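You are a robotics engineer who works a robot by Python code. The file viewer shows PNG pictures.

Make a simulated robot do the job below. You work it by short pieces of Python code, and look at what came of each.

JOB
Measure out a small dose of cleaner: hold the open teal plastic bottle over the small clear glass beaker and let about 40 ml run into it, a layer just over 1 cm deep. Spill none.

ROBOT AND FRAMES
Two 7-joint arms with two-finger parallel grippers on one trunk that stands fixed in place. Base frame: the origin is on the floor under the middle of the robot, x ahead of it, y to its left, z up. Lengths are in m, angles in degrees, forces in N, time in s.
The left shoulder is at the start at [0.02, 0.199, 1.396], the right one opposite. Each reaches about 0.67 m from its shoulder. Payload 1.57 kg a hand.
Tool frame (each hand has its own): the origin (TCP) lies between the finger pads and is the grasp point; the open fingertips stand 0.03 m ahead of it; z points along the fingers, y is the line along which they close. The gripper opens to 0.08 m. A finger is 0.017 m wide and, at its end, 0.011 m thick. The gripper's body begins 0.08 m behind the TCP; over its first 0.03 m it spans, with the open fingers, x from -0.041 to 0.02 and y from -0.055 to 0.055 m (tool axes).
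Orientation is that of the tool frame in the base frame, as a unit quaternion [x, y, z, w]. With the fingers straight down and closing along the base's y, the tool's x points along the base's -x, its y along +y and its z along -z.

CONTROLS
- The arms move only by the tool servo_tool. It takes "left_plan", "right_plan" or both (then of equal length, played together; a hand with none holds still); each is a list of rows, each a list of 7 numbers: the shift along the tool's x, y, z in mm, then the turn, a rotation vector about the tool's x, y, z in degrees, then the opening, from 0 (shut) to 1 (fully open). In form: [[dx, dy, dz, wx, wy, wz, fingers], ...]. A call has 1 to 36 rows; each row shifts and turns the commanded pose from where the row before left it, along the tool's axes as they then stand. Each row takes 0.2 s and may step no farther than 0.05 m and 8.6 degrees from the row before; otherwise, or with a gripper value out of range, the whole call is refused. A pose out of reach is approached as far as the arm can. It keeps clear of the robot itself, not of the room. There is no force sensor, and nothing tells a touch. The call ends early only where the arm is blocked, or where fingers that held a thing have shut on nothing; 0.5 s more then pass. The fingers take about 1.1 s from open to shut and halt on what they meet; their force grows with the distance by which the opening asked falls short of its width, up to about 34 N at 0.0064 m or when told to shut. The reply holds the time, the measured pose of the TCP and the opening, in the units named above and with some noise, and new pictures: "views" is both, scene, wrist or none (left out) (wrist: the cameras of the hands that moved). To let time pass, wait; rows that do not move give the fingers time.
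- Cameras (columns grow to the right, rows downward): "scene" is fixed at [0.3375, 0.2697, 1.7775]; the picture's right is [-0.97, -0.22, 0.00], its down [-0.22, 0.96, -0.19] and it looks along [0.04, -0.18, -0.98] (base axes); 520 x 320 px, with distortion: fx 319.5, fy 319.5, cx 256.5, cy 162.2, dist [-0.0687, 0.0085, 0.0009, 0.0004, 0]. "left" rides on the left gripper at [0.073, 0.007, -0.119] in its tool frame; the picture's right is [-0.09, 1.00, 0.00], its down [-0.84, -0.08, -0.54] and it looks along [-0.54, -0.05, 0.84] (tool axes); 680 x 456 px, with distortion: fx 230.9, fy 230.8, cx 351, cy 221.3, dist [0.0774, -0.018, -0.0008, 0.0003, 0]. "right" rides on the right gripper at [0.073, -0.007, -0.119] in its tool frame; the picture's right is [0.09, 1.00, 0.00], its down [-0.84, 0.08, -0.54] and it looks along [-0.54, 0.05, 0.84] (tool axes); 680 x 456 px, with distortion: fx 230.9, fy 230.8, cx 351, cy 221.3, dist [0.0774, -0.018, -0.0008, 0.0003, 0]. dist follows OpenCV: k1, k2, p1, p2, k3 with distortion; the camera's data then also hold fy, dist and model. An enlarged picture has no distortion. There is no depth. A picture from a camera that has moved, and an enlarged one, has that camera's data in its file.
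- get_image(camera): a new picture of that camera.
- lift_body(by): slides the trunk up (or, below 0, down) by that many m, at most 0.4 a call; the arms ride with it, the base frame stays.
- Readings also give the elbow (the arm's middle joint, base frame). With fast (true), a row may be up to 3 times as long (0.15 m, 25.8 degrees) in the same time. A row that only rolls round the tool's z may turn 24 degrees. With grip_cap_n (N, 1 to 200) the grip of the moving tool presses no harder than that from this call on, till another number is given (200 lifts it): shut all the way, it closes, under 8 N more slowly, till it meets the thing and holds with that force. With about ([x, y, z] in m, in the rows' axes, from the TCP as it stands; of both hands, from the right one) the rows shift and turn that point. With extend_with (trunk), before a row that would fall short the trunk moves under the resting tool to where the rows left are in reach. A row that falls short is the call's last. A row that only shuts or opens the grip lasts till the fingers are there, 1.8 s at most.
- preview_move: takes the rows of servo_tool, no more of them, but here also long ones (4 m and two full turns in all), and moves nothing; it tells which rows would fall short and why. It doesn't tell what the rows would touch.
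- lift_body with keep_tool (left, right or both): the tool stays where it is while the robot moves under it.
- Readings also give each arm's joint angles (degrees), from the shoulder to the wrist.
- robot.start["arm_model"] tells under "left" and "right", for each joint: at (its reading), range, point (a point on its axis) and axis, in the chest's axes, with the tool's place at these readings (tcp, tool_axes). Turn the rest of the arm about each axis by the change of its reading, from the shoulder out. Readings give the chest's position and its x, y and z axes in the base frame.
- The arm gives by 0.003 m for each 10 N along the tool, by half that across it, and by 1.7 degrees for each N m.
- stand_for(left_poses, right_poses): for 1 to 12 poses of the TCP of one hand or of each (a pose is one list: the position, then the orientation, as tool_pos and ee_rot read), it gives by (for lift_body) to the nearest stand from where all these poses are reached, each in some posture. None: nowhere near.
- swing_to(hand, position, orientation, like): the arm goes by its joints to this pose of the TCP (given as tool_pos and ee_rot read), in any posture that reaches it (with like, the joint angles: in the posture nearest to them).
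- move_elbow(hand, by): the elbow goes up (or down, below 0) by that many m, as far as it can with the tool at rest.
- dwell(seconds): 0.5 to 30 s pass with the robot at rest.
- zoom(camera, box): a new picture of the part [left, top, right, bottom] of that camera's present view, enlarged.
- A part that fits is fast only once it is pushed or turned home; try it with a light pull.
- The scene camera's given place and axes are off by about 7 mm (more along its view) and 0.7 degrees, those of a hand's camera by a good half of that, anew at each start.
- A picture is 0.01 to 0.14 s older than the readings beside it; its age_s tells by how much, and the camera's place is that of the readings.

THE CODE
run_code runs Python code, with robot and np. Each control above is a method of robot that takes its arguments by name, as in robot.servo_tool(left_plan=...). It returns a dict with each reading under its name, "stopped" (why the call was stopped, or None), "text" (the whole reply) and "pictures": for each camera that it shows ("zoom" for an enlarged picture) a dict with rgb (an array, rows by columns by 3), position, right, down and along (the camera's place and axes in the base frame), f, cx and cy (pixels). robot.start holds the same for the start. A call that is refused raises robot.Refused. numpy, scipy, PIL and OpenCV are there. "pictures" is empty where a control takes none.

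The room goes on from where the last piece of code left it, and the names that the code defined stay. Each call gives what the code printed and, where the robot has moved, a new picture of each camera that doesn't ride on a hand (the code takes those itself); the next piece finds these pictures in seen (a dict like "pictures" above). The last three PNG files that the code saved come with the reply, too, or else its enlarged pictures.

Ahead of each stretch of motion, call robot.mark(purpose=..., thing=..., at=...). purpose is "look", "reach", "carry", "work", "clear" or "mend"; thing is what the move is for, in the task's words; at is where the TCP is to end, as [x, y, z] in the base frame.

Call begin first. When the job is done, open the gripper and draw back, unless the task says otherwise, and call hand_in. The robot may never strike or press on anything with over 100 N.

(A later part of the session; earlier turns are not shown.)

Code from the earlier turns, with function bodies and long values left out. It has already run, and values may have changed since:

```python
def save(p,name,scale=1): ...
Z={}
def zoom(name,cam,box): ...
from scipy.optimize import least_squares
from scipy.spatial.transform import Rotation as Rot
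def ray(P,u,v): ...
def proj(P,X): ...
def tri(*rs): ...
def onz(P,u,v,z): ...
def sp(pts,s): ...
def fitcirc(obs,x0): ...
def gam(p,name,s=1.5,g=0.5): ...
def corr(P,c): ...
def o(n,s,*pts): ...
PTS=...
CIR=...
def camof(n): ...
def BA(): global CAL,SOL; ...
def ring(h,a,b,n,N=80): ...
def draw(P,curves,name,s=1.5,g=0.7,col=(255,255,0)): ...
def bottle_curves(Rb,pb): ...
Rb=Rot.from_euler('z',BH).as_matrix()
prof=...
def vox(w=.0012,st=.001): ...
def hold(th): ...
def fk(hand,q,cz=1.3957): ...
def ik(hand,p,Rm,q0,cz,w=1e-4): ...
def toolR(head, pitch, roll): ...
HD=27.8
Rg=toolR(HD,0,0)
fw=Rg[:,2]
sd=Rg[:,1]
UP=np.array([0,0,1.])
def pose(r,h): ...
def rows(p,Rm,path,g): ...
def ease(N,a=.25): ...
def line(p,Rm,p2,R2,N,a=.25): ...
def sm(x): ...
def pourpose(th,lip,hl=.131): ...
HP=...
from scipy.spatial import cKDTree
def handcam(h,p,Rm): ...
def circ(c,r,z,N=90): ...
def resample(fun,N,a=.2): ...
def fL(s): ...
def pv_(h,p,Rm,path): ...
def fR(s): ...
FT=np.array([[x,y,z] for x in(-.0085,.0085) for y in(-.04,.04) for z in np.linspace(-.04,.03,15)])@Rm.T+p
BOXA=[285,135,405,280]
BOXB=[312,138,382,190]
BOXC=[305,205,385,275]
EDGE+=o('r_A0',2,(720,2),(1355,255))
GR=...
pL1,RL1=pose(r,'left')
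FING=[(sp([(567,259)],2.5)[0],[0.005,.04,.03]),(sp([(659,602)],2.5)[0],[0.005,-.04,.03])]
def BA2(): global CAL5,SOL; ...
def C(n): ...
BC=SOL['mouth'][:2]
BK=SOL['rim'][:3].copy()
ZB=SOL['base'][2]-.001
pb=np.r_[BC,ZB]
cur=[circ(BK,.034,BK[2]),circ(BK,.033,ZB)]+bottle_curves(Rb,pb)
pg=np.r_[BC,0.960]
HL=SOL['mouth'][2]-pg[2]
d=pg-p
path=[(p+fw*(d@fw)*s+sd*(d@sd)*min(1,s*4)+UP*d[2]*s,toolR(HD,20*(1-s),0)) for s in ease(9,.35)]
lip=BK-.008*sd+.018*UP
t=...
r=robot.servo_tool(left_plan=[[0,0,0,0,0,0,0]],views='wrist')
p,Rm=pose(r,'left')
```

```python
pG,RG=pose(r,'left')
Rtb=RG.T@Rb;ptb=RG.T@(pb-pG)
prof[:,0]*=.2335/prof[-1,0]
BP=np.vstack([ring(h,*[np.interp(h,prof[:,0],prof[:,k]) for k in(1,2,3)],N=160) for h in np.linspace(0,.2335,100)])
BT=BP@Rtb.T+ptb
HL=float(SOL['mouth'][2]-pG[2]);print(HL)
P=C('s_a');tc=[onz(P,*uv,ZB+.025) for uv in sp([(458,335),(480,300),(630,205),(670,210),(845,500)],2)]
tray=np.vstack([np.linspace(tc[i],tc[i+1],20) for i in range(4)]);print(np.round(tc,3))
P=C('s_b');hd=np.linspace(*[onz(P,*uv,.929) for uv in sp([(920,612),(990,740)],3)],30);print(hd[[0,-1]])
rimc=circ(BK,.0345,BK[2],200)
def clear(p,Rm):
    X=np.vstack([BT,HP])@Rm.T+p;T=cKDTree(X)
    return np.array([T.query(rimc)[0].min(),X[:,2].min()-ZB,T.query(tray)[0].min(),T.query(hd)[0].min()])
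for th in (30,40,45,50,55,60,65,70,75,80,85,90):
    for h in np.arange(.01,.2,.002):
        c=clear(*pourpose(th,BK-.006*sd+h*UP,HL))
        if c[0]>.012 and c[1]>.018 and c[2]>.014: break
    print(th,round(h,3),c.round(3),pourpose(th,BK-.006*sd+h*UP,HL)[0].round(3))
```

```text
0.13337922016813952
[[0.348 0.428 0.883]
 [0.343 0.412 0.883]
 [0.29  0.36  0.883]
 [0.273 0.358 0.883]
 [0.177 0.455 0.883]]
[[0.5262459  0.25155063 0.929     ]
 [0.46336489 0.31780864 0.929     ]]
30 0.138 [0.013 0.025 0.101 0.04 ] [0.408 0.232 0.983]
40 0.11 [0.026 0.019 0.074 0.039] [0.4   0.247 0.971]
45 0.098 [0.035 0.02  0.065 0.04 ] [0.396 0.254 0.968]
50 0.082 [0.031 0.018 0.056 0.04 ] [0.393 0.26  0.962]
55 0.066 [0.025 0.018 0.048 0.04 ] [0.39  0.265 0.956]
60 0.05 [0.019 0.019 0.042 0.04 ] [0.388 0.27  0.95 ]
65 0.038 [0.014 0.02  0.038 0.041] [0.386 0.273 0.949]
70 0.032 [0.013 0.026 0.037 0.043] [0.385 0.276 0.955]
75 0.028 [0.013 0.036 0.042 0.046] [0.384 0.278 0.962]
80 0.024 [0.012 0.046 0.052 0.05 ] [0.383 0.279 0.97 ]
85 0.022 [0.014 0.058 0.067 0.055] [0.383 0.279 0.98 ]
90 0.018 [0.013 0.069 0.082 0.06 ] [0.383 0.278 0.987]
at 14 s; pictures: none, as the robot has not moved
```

```python
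from scipy.interpolate import PchipInterpolator
hl=PchipInterpolator([30,40,50,60,65,70,75,80,85,90,100],[.145,.118,.089,.056,.042,.033,.028,.024,.021,.018,.014])
OFF=np.zeros(3)
def PP(th): return pourpose(th,BK-.006*sd+float(hl(th))*UP+OFF,HL)
kp=[pg,pg+.022*UP,pg+.032*UP+.03*sd+.006*fw,PP(36)[0],PP(43)[0],PP(50)[0]]
ku=[0,.15,.36,.76,.88,1];kt=[0,0,9,36,43,50]
fp=PchipInterpolator(ku,np.array(kp));ft=PchipInterpolator(ku,kt)
path=[(fp(s),toolR(HD,0,float(ft(s)))) for s in ease(19,.2)]
print(np.array([clear(*a) for a in path]).round(3).T)
rl=rows(pg,Rg,path,0);print(max(np.linalg.norm(x[3:6]) for x in rl))
robot.mark(purpose='carry',thing='open teal plastic bottle',at=path[-1][0].tolist())
r=robot.servo_tool(left_plan=rl);print(r['stopped'],r['left_finger_gap'],r['left_joint angles'],r['chest position'])
CMD=path[-1]
def report(r):
    p,Rm=pose(r,'left');ax=(Rm@Rtb)[:,2]
    print('t',r['t'],'err',(p-CMD[0]).round(4),np.degrees(Rot.from_matrix(CMD[1].T@Rm).as_rotvec()).round(2),'tilt',round(np.degrees(np.arccos(ax[2])),2),'gap',r['left_finger_gap'],r['stopped'])
    return [circ(BK,.0345,BK[2])]+bottle_curves(Rm@Rtb,p+Rm@ptb)
cur=report(r)
def zoom(name,cam,box):
    z=robot.zoom(camera=cam,box=box)['pictures']['zoom']; Z[name]=z; return z
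BOXS=[195,140,285,265]
zoom('s_e','scene',BOXS);zoom('r_e','right',[290,135,450,315])
draw(C('s_e'),cur,'a.png',2.5);draw(C('r_e'),cur,'b.png',2)
```

```text
[[0.116 0.117 0.117 0.118 0.116 0.107 0.095 0.084 0.07  0.055 0.04  0.028 0.02  0.02  0.029 0.037 0.038 0.036 0.036]
 [0.003 0.008 0.015 0.022 0.027 0.029 0.03  0.03  0.029 0.028 0.028 0.028 0.028 0.028 0.026 0.026 0.025 0.025 0.025]
 [0.025 0.025 0.025 0.026 0.029 0.036 0.043 0.05  0.059 0.068 0.078 0.085 0.088 0.084 0.074 0.067 0.063 0.06  0.06 ]
 [0.077 0.077 0.077 0.077 0.075 0.069 0.063 0.057 0.051 0.046 0.042 0.04  0.039 0.039 0.04  0.04  0.041 0.041 0.041]]
4.798363608396516
None 0.0611 [36.8, 25.1, -109.5, 66.1, -37.3, -96.3, -89.1] [0.0002, -0.0, 1.3362]
t 18.6 err [-0.0023 -0.0014 -0.0012] [-0.26  0.06 -0.11] tilt 50.2 gap 0.0611 None
at 19 s; pictures: scene, a.png, b.png
```

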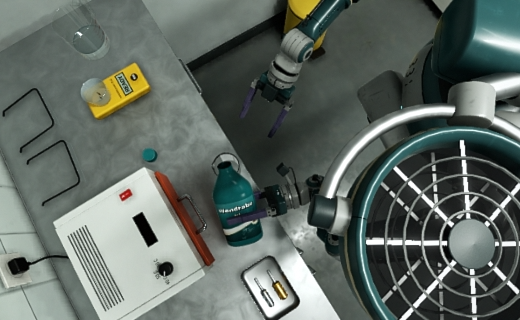

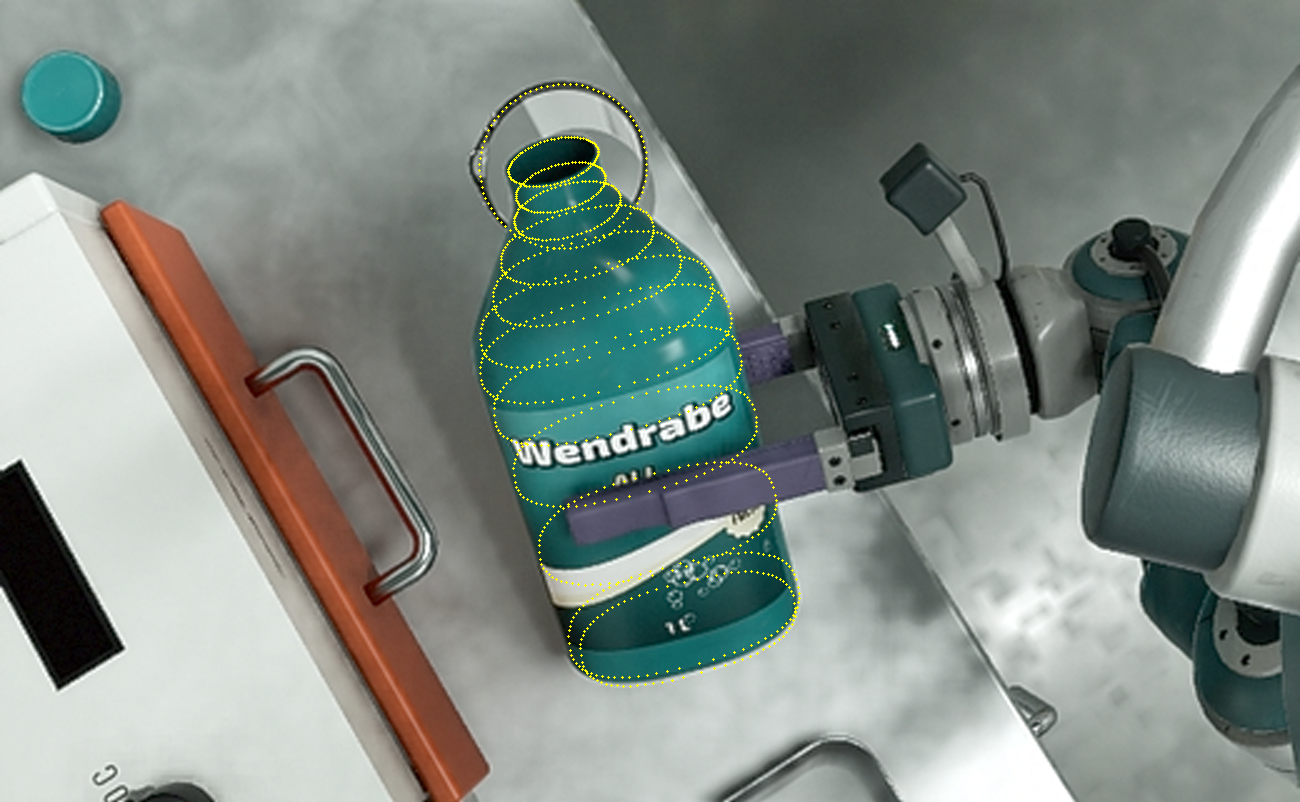

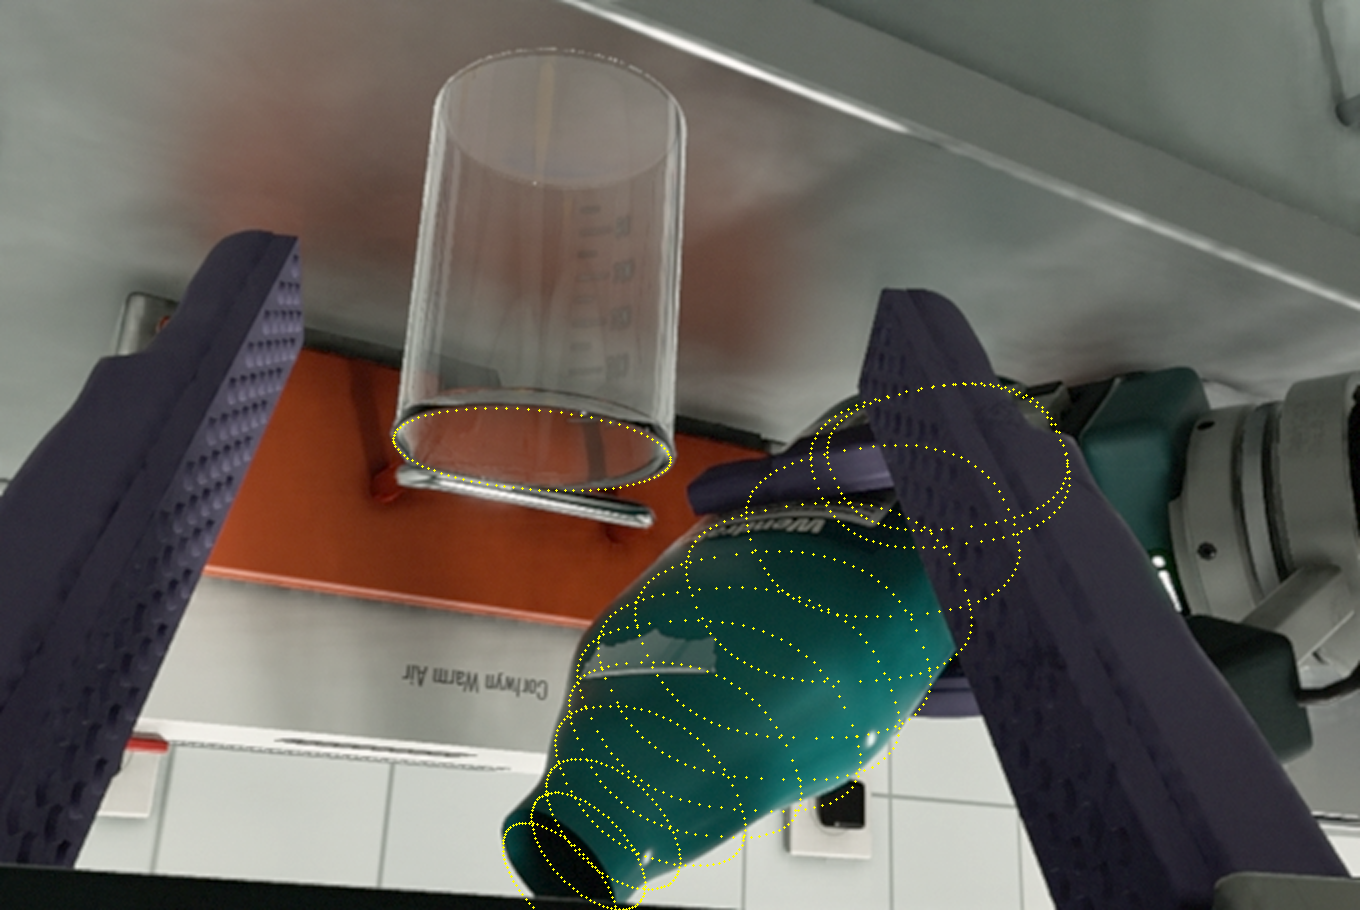

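```python
G,dv=vox(w=.0008)
def hit(P,u,v,Rw,pw):
    o_,d=ray(P,u,v);t=np.arange(.2,.5,.0003);X=o_+t[:,None]*d;b=(X-pw)@Rw
    a_,b_,n_=[np.interp(b[:,2],prof[:,0],prof[:,k]) for k in(1,2,3)]
    ins=(np.abs(b[:,0]/a_)**n_+np.abs(b[:,1]/b_)**n_<1)&(b[:,2]<.2335)&(b[:,2]>0)
    return X[np.argmax(ins)]
p,Rm=pose(r,'left');Rw,pw=Rm@Rtb,p+Rm@ptb
for uv in sp([(600,675),(650,670),(712,672)],2):
    X=hit(C('r_e'),*uv,Rw,pw);print(X.round(4),((G@Rw[2]+pw[2])<X[2]).sum()*dv)
def hold(th):
    t=np.radians(th);return (G[:,2]*np.cos(t)-G[:,1]*np.sin(t)<.2335*np.cos(t)-.016*np.sin(t)).sum()*dv
print([(t,round(hold(t))) for t in range(60,90,1)])
def flip(p,g=.75): return np.ascontiguousarray((255*(p['rgb']/255.)**g).astype(np.uint8)[::-1,::-1])
zoom('r_f','right',[325,240,410,315]);save({'rgb':flip(Z['r_f'])},'a.png',2)
```

```text
[0.4391 0.1927 1.0024] 740.7
[0.4233 0.1844 1.0017] 736.214
[0.4064 0.1806 1.0023] 739.874
[(60, 898), (61, 894), (62, 889), (63, 884), (64, 878), (65, 872), (66, 865), (67, 857), (68, 849), (69, 839), (70, 828), (71, 817), (72, 803), (73, 788), (74, 771), (75, 752), (76, 730), (77, 704), (78, 673), (79, 638), (80, 598), (81, 556), (82, 514), (83, 471), (84, 427), (85, 384), (86, 341), (87, 298), (88, 256), (89, 214)]
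at 19 s; pictures: a.png
```

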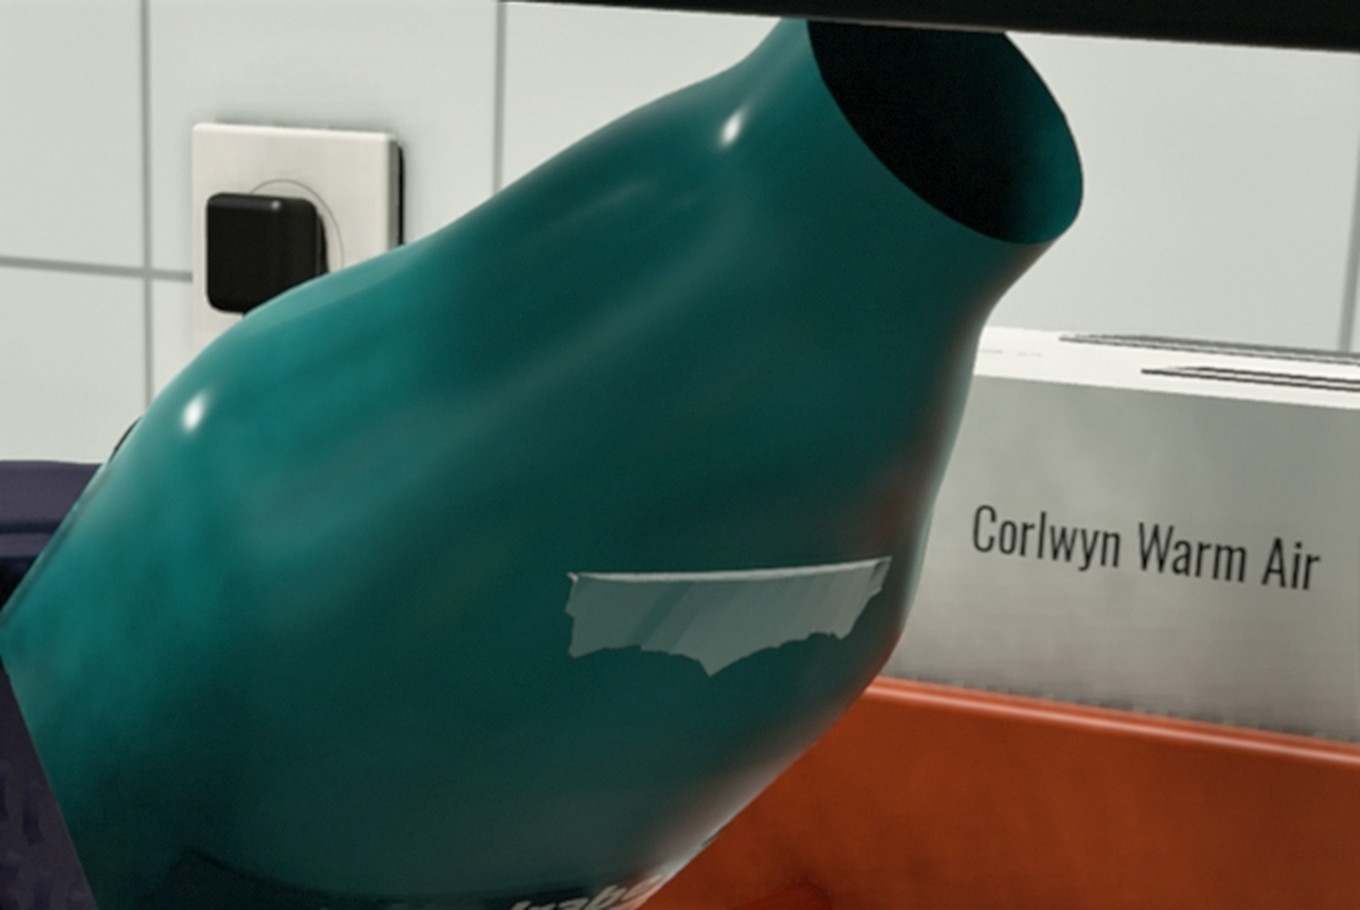

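```python
TH=50.
def tilt(th,N,off=None,a=.3,views=None):
    global TH,CMD,OFF,r
    o0=OFF.copy();o1=o0 if off is None else np.array(off);path=[]
    for s in ease(N,a):
        OFF=o0+(o1-o0)*s;path.append(PP(TH+(th-TH)*s))
    r=robot.servo_tool(left_plan=rows(*CMD,path,0));CMD=path[-1];TH=th
    return report(r)
robot.mark(purpose='work',thing='cleaner from the teal bottle into the glass beaker',at=PP(77)[0].tolist())
cur=tilt(70,11,off=[.002,.001,.003])
BOXC=[315,212,395,282]
def look():
    zoom('r_B','right',BOXB);zoom('r_C','right',BOXC)
    save({'rgb':flip(Z['r_C'])},'a.png',1.6);save({'rgb':flip(Z['r_B'])},'b.png',2)
look();zoom('s_e','scene',[195,145,265,200]);save(Z['s_e'],'c.png',2)
```

```text
t 21.2 err [-0.0011 -0.     -0.0021] [-0.2  -0.19 -0.1 ] tilt 70.21 gap 0.0611 None
at 22 s; pictures: scene, a.png, b.png, c.png
```

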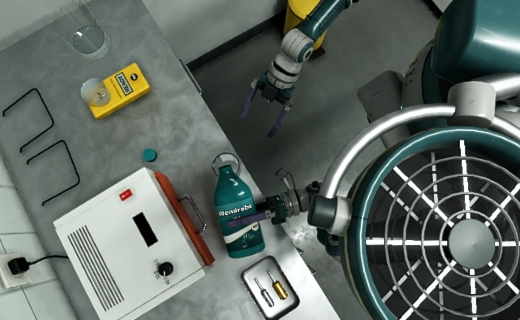

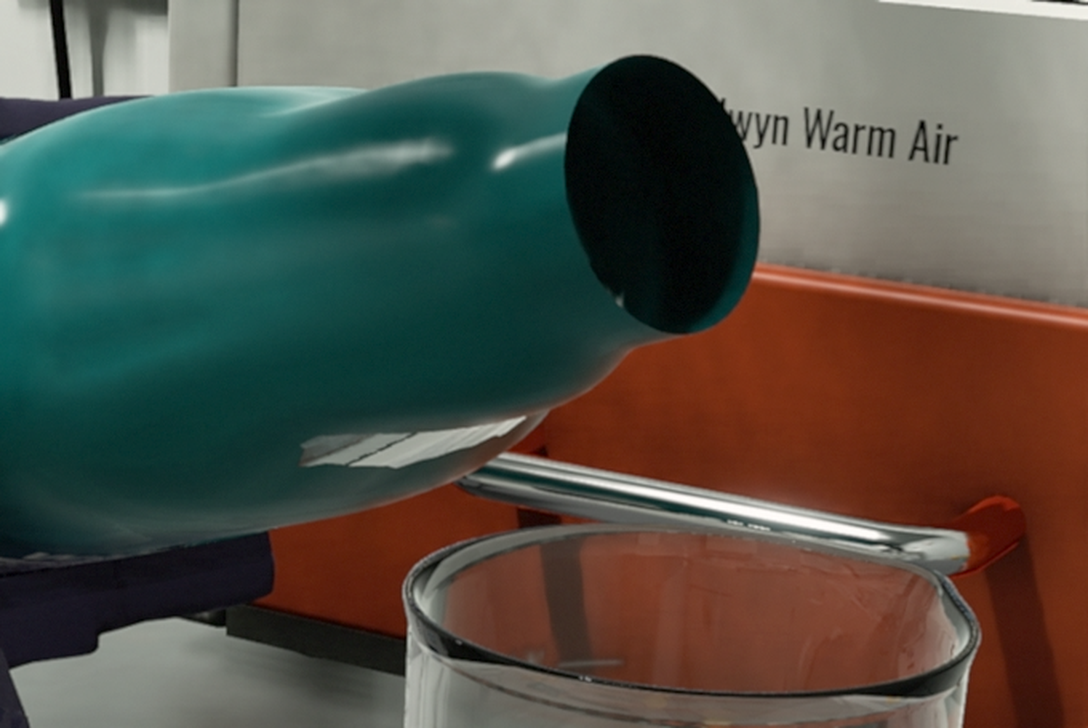

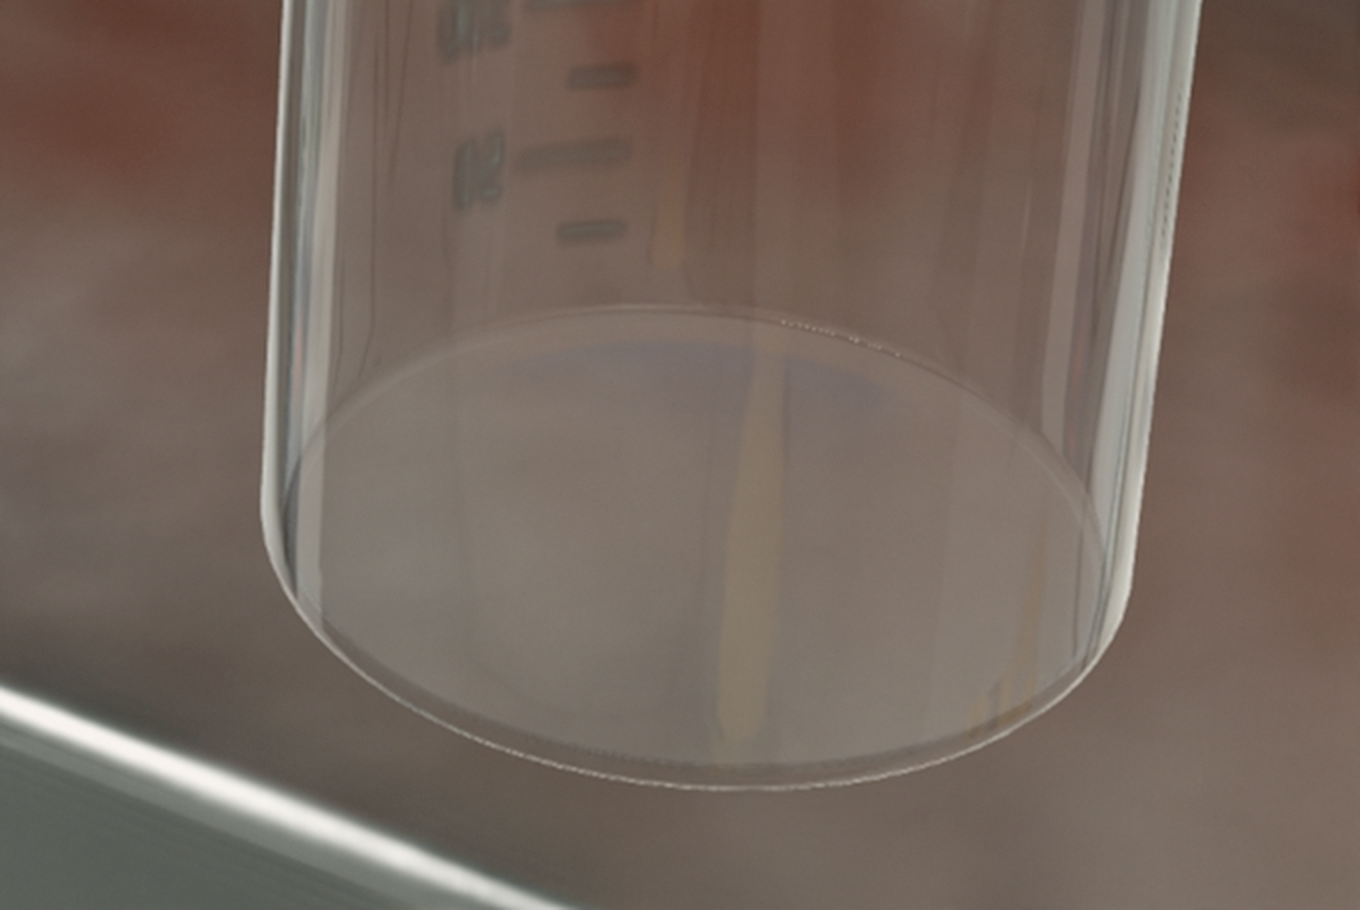

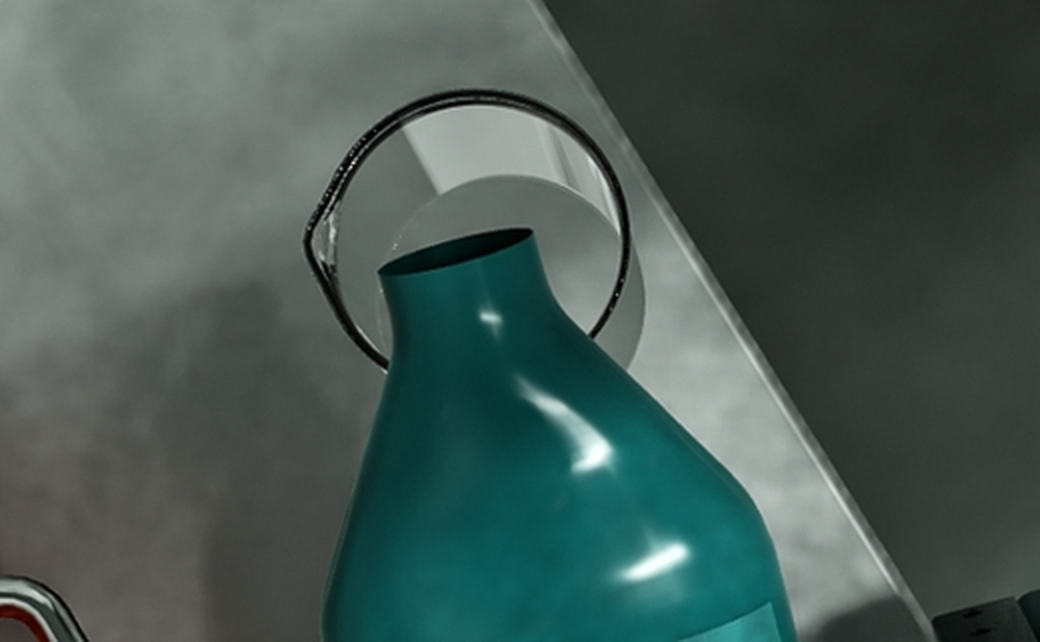

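```python
Z['r_Be']=Z['r_B']
cur=tilt(74.5,9);look()
```

```text
t 23.8 err [-0.0021  0.0007 -0.0006] [-0.2   0.09 -0.08] tilt 74.73 gap 0.0611 None
at 24 s; pictures: scene, a.png, b.png
```

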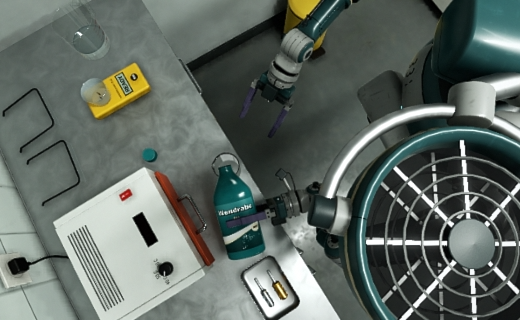

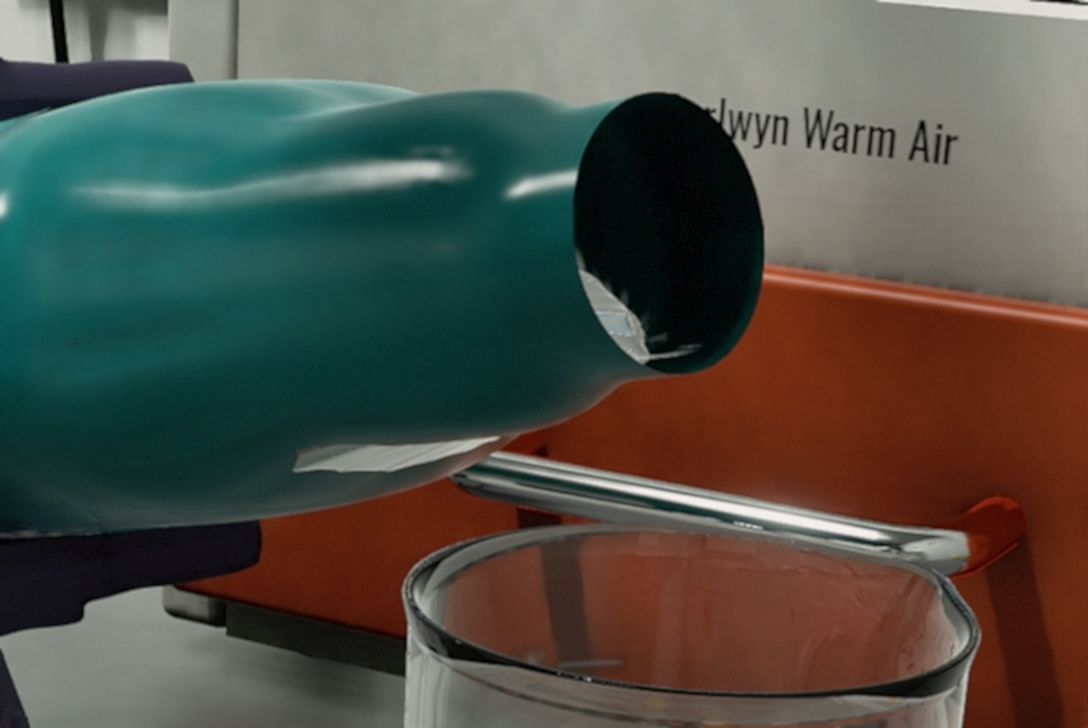

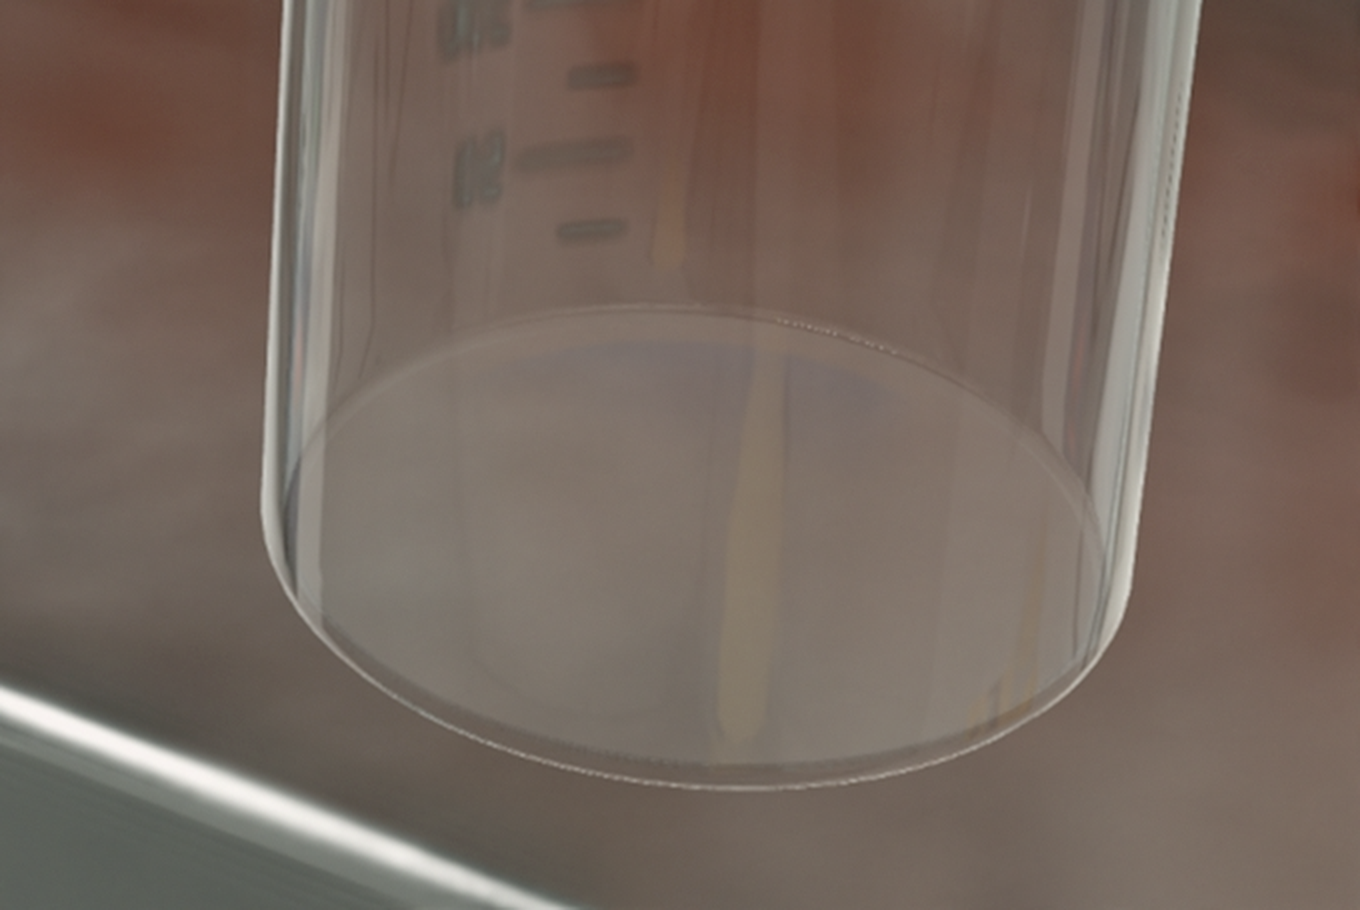

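```python
cur=tilt(75.5,4);look()
```

```text
t 25.4 err [-0.0021 -0.0006 -0.0015] [ 0.07 -0.07 -0.07] tilt 75.74 gap 0.0611 None
at 26 s; pictures: scene, a.png, b.png
```

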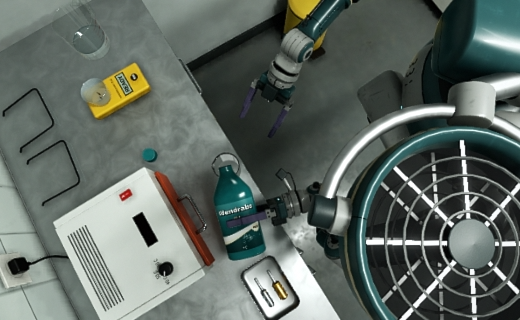

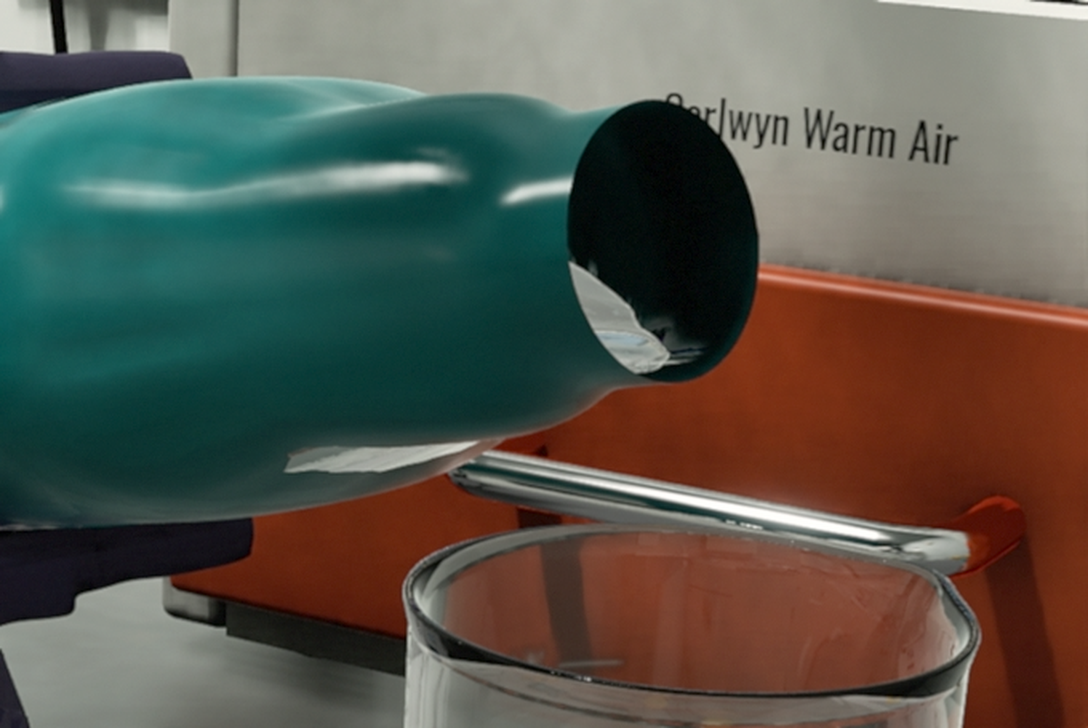

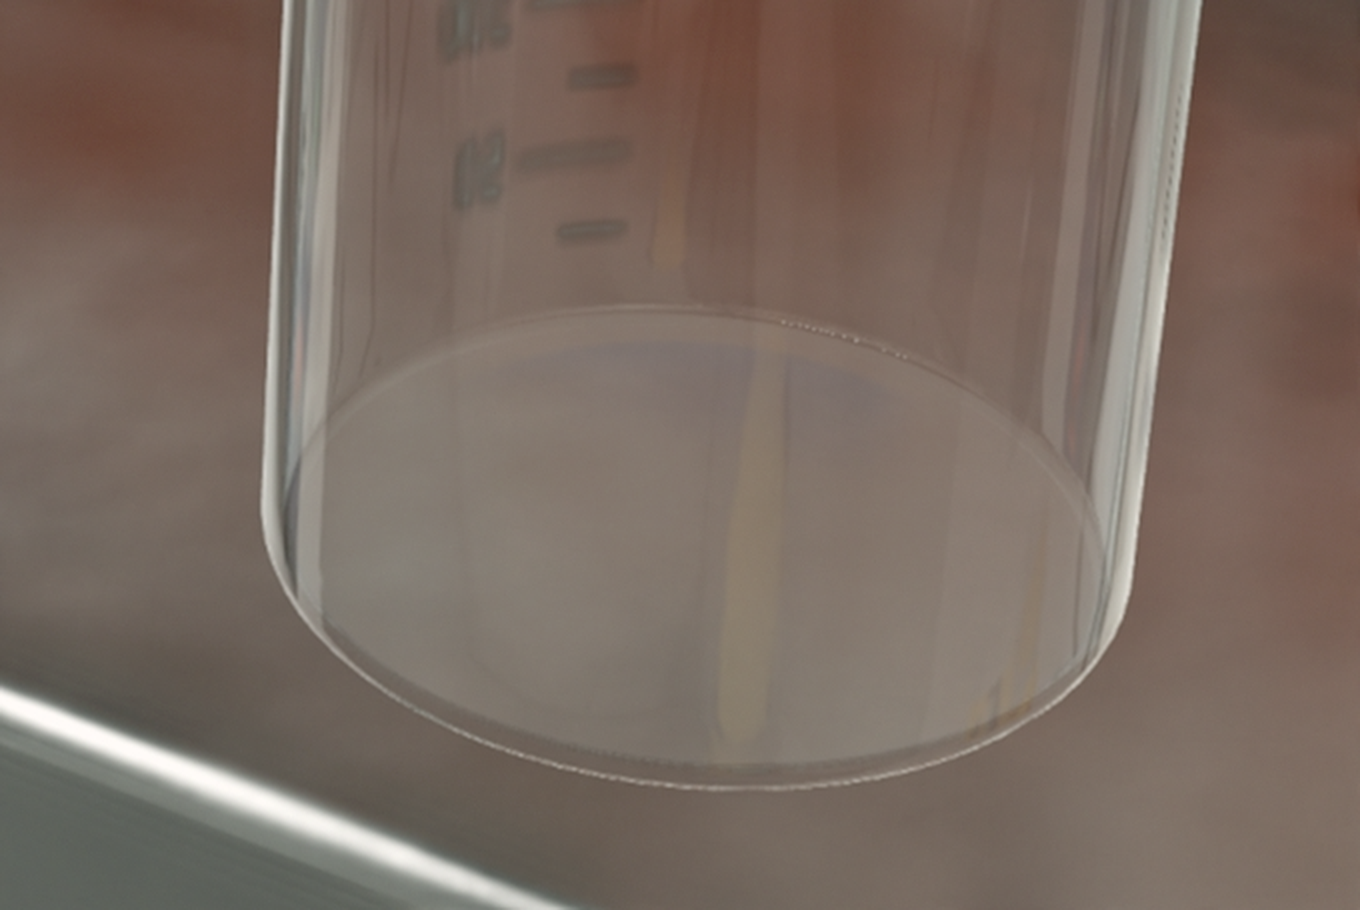

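```python
cur=tilt(76.3,4);look()
```

```text
t 27.1 err [-0.0023 -0.0009 -0.0008] [-0.09  0.05 -0.01] tilt 76.61 gap 0.0611 None
at 27 s; pictures: scene, a.png, b.png
```

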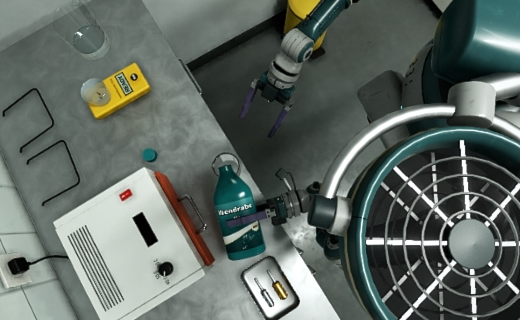

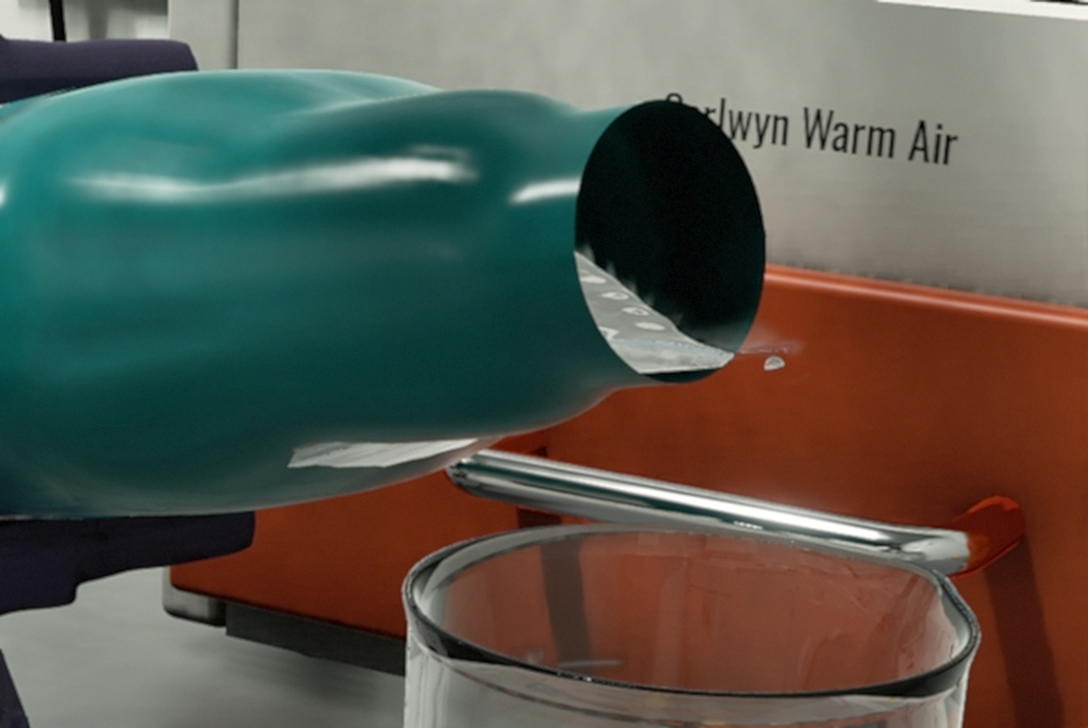

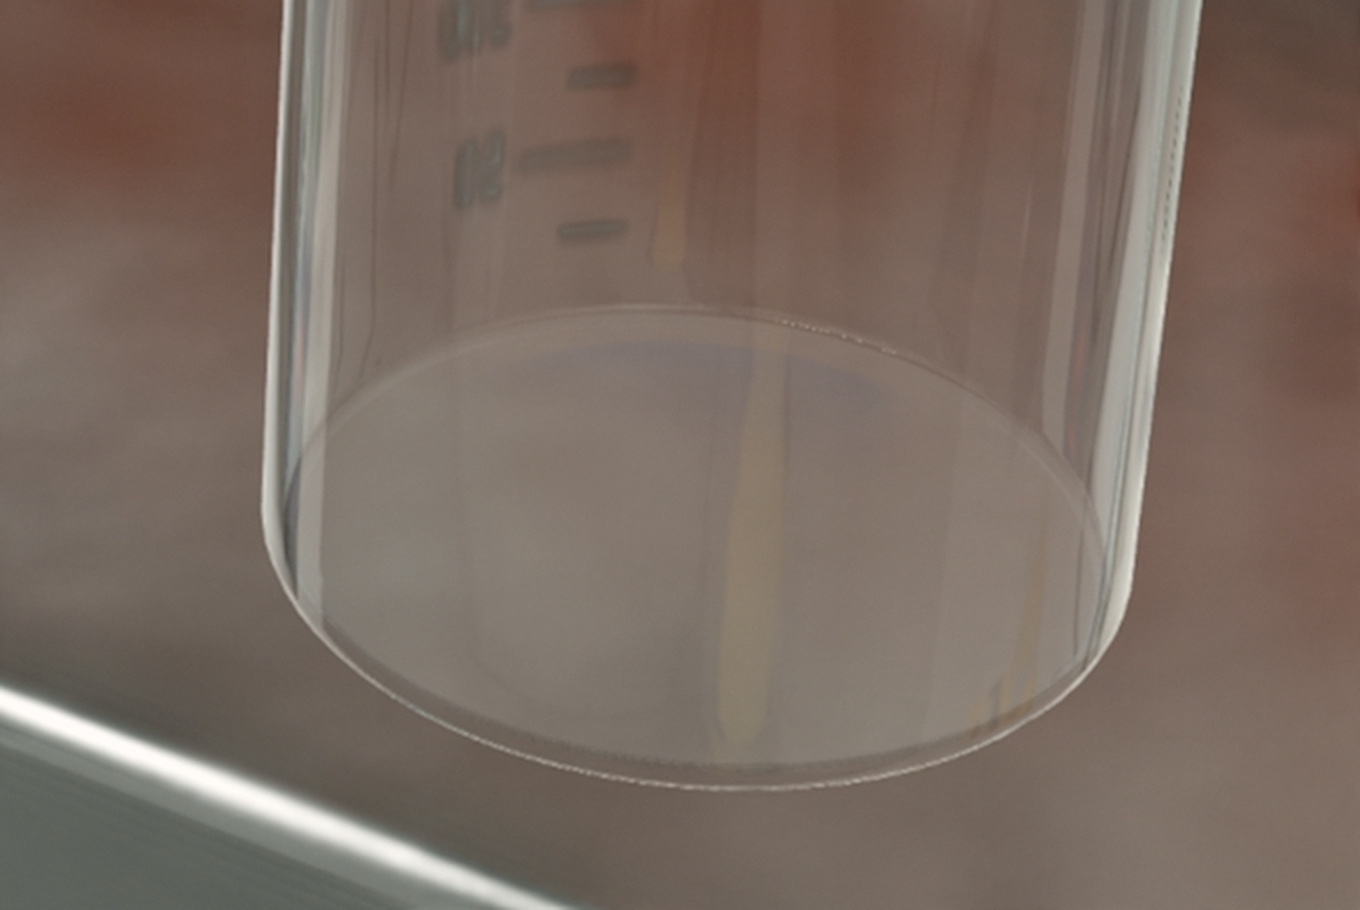

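```python
look();zoom('s_e','scene',[203,148,249,186]);save(Z['s_e'],'c.png',2)
print(robot.get_image(camera='right').get('t'))
```

```text
None
at 28 s; pictures: a.png, b.png, c.png
```

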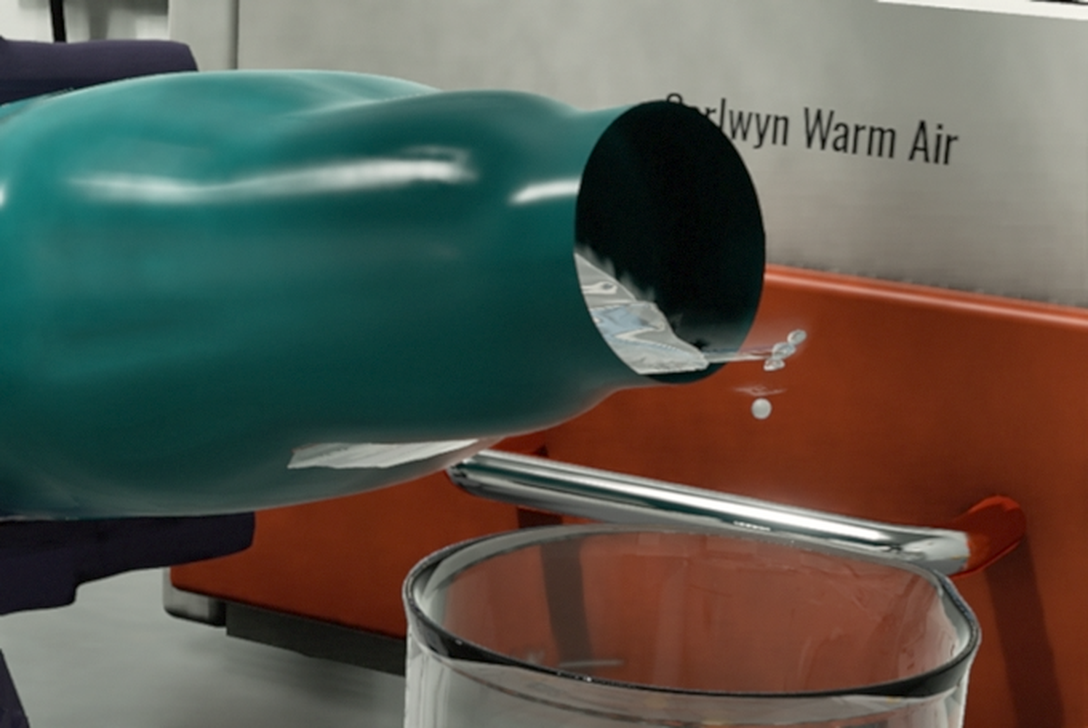

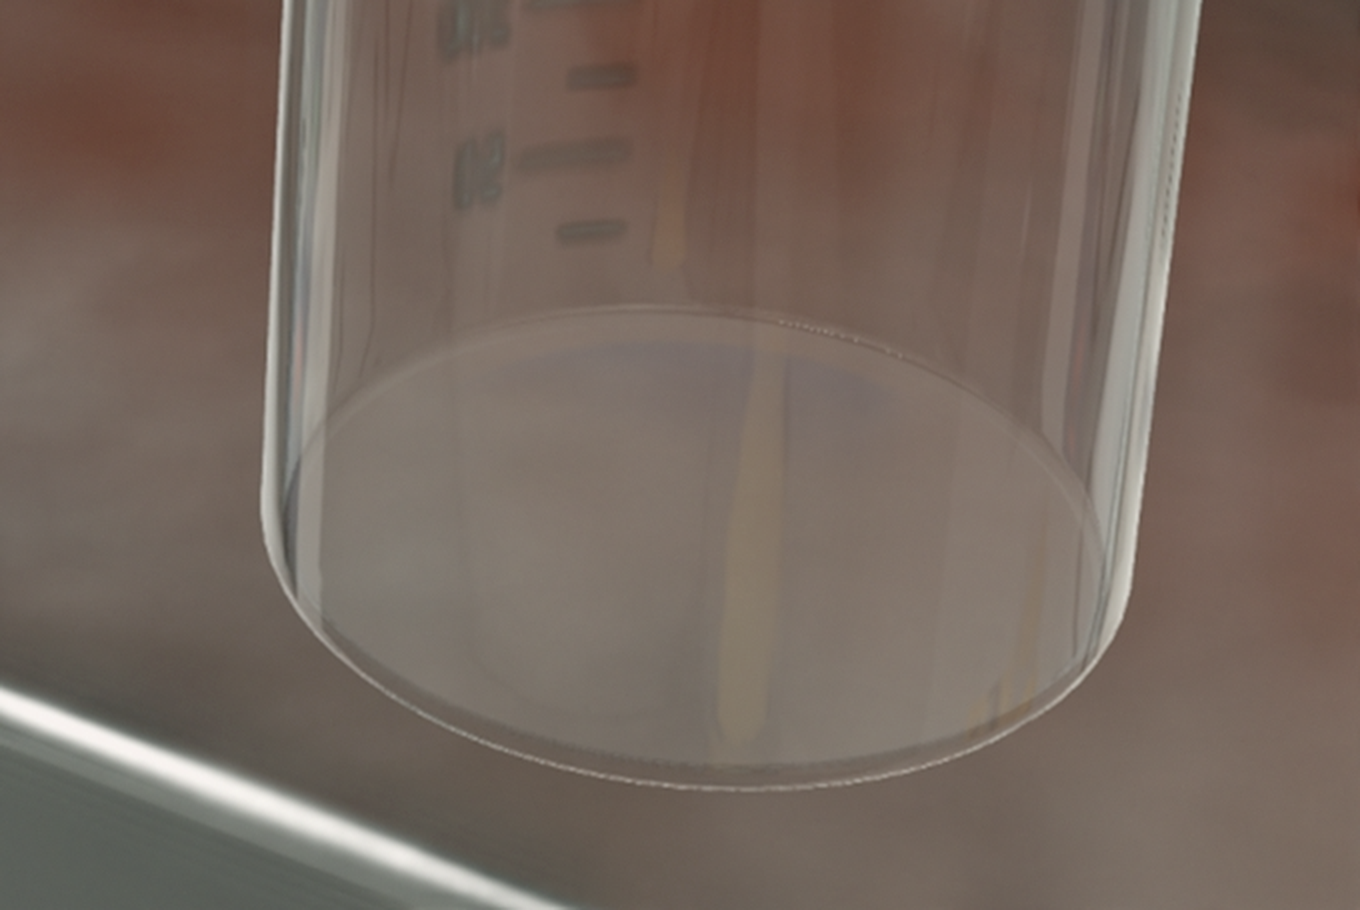

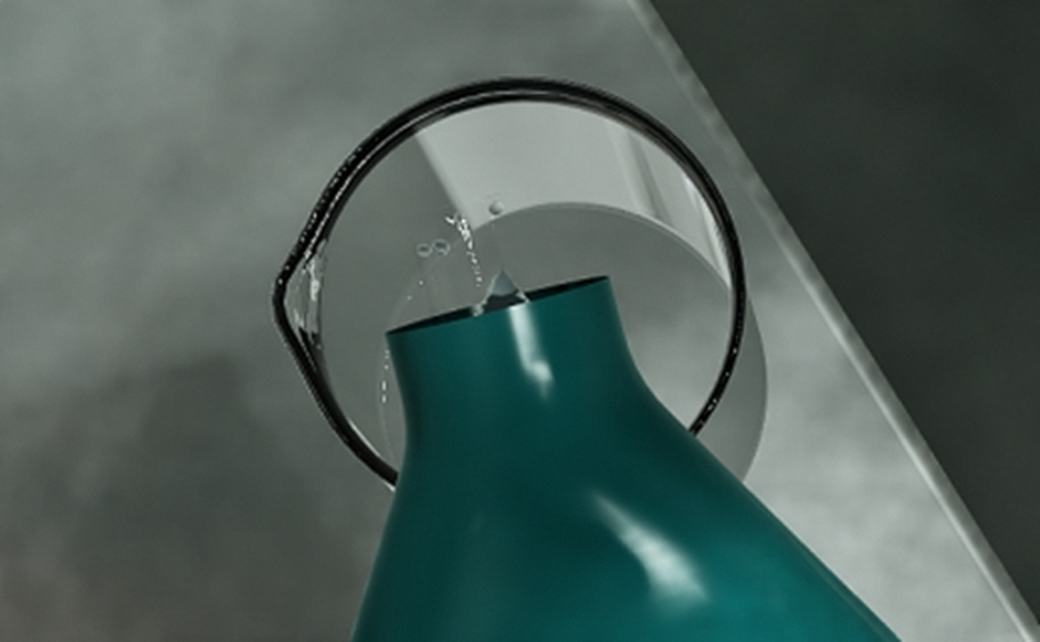

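```python
cur=tilt(77.1,6,off=OFF-.007*sd-.003*UP,a=.5);look()
```

```text
t 29.1 err [-0.0028 -0.0017 -0.0009] [ 0.01  0.02 -0.18] tilt 77.24 gap 0.0611 None
at 29 s; pictures: scene, a.png, b.png
```

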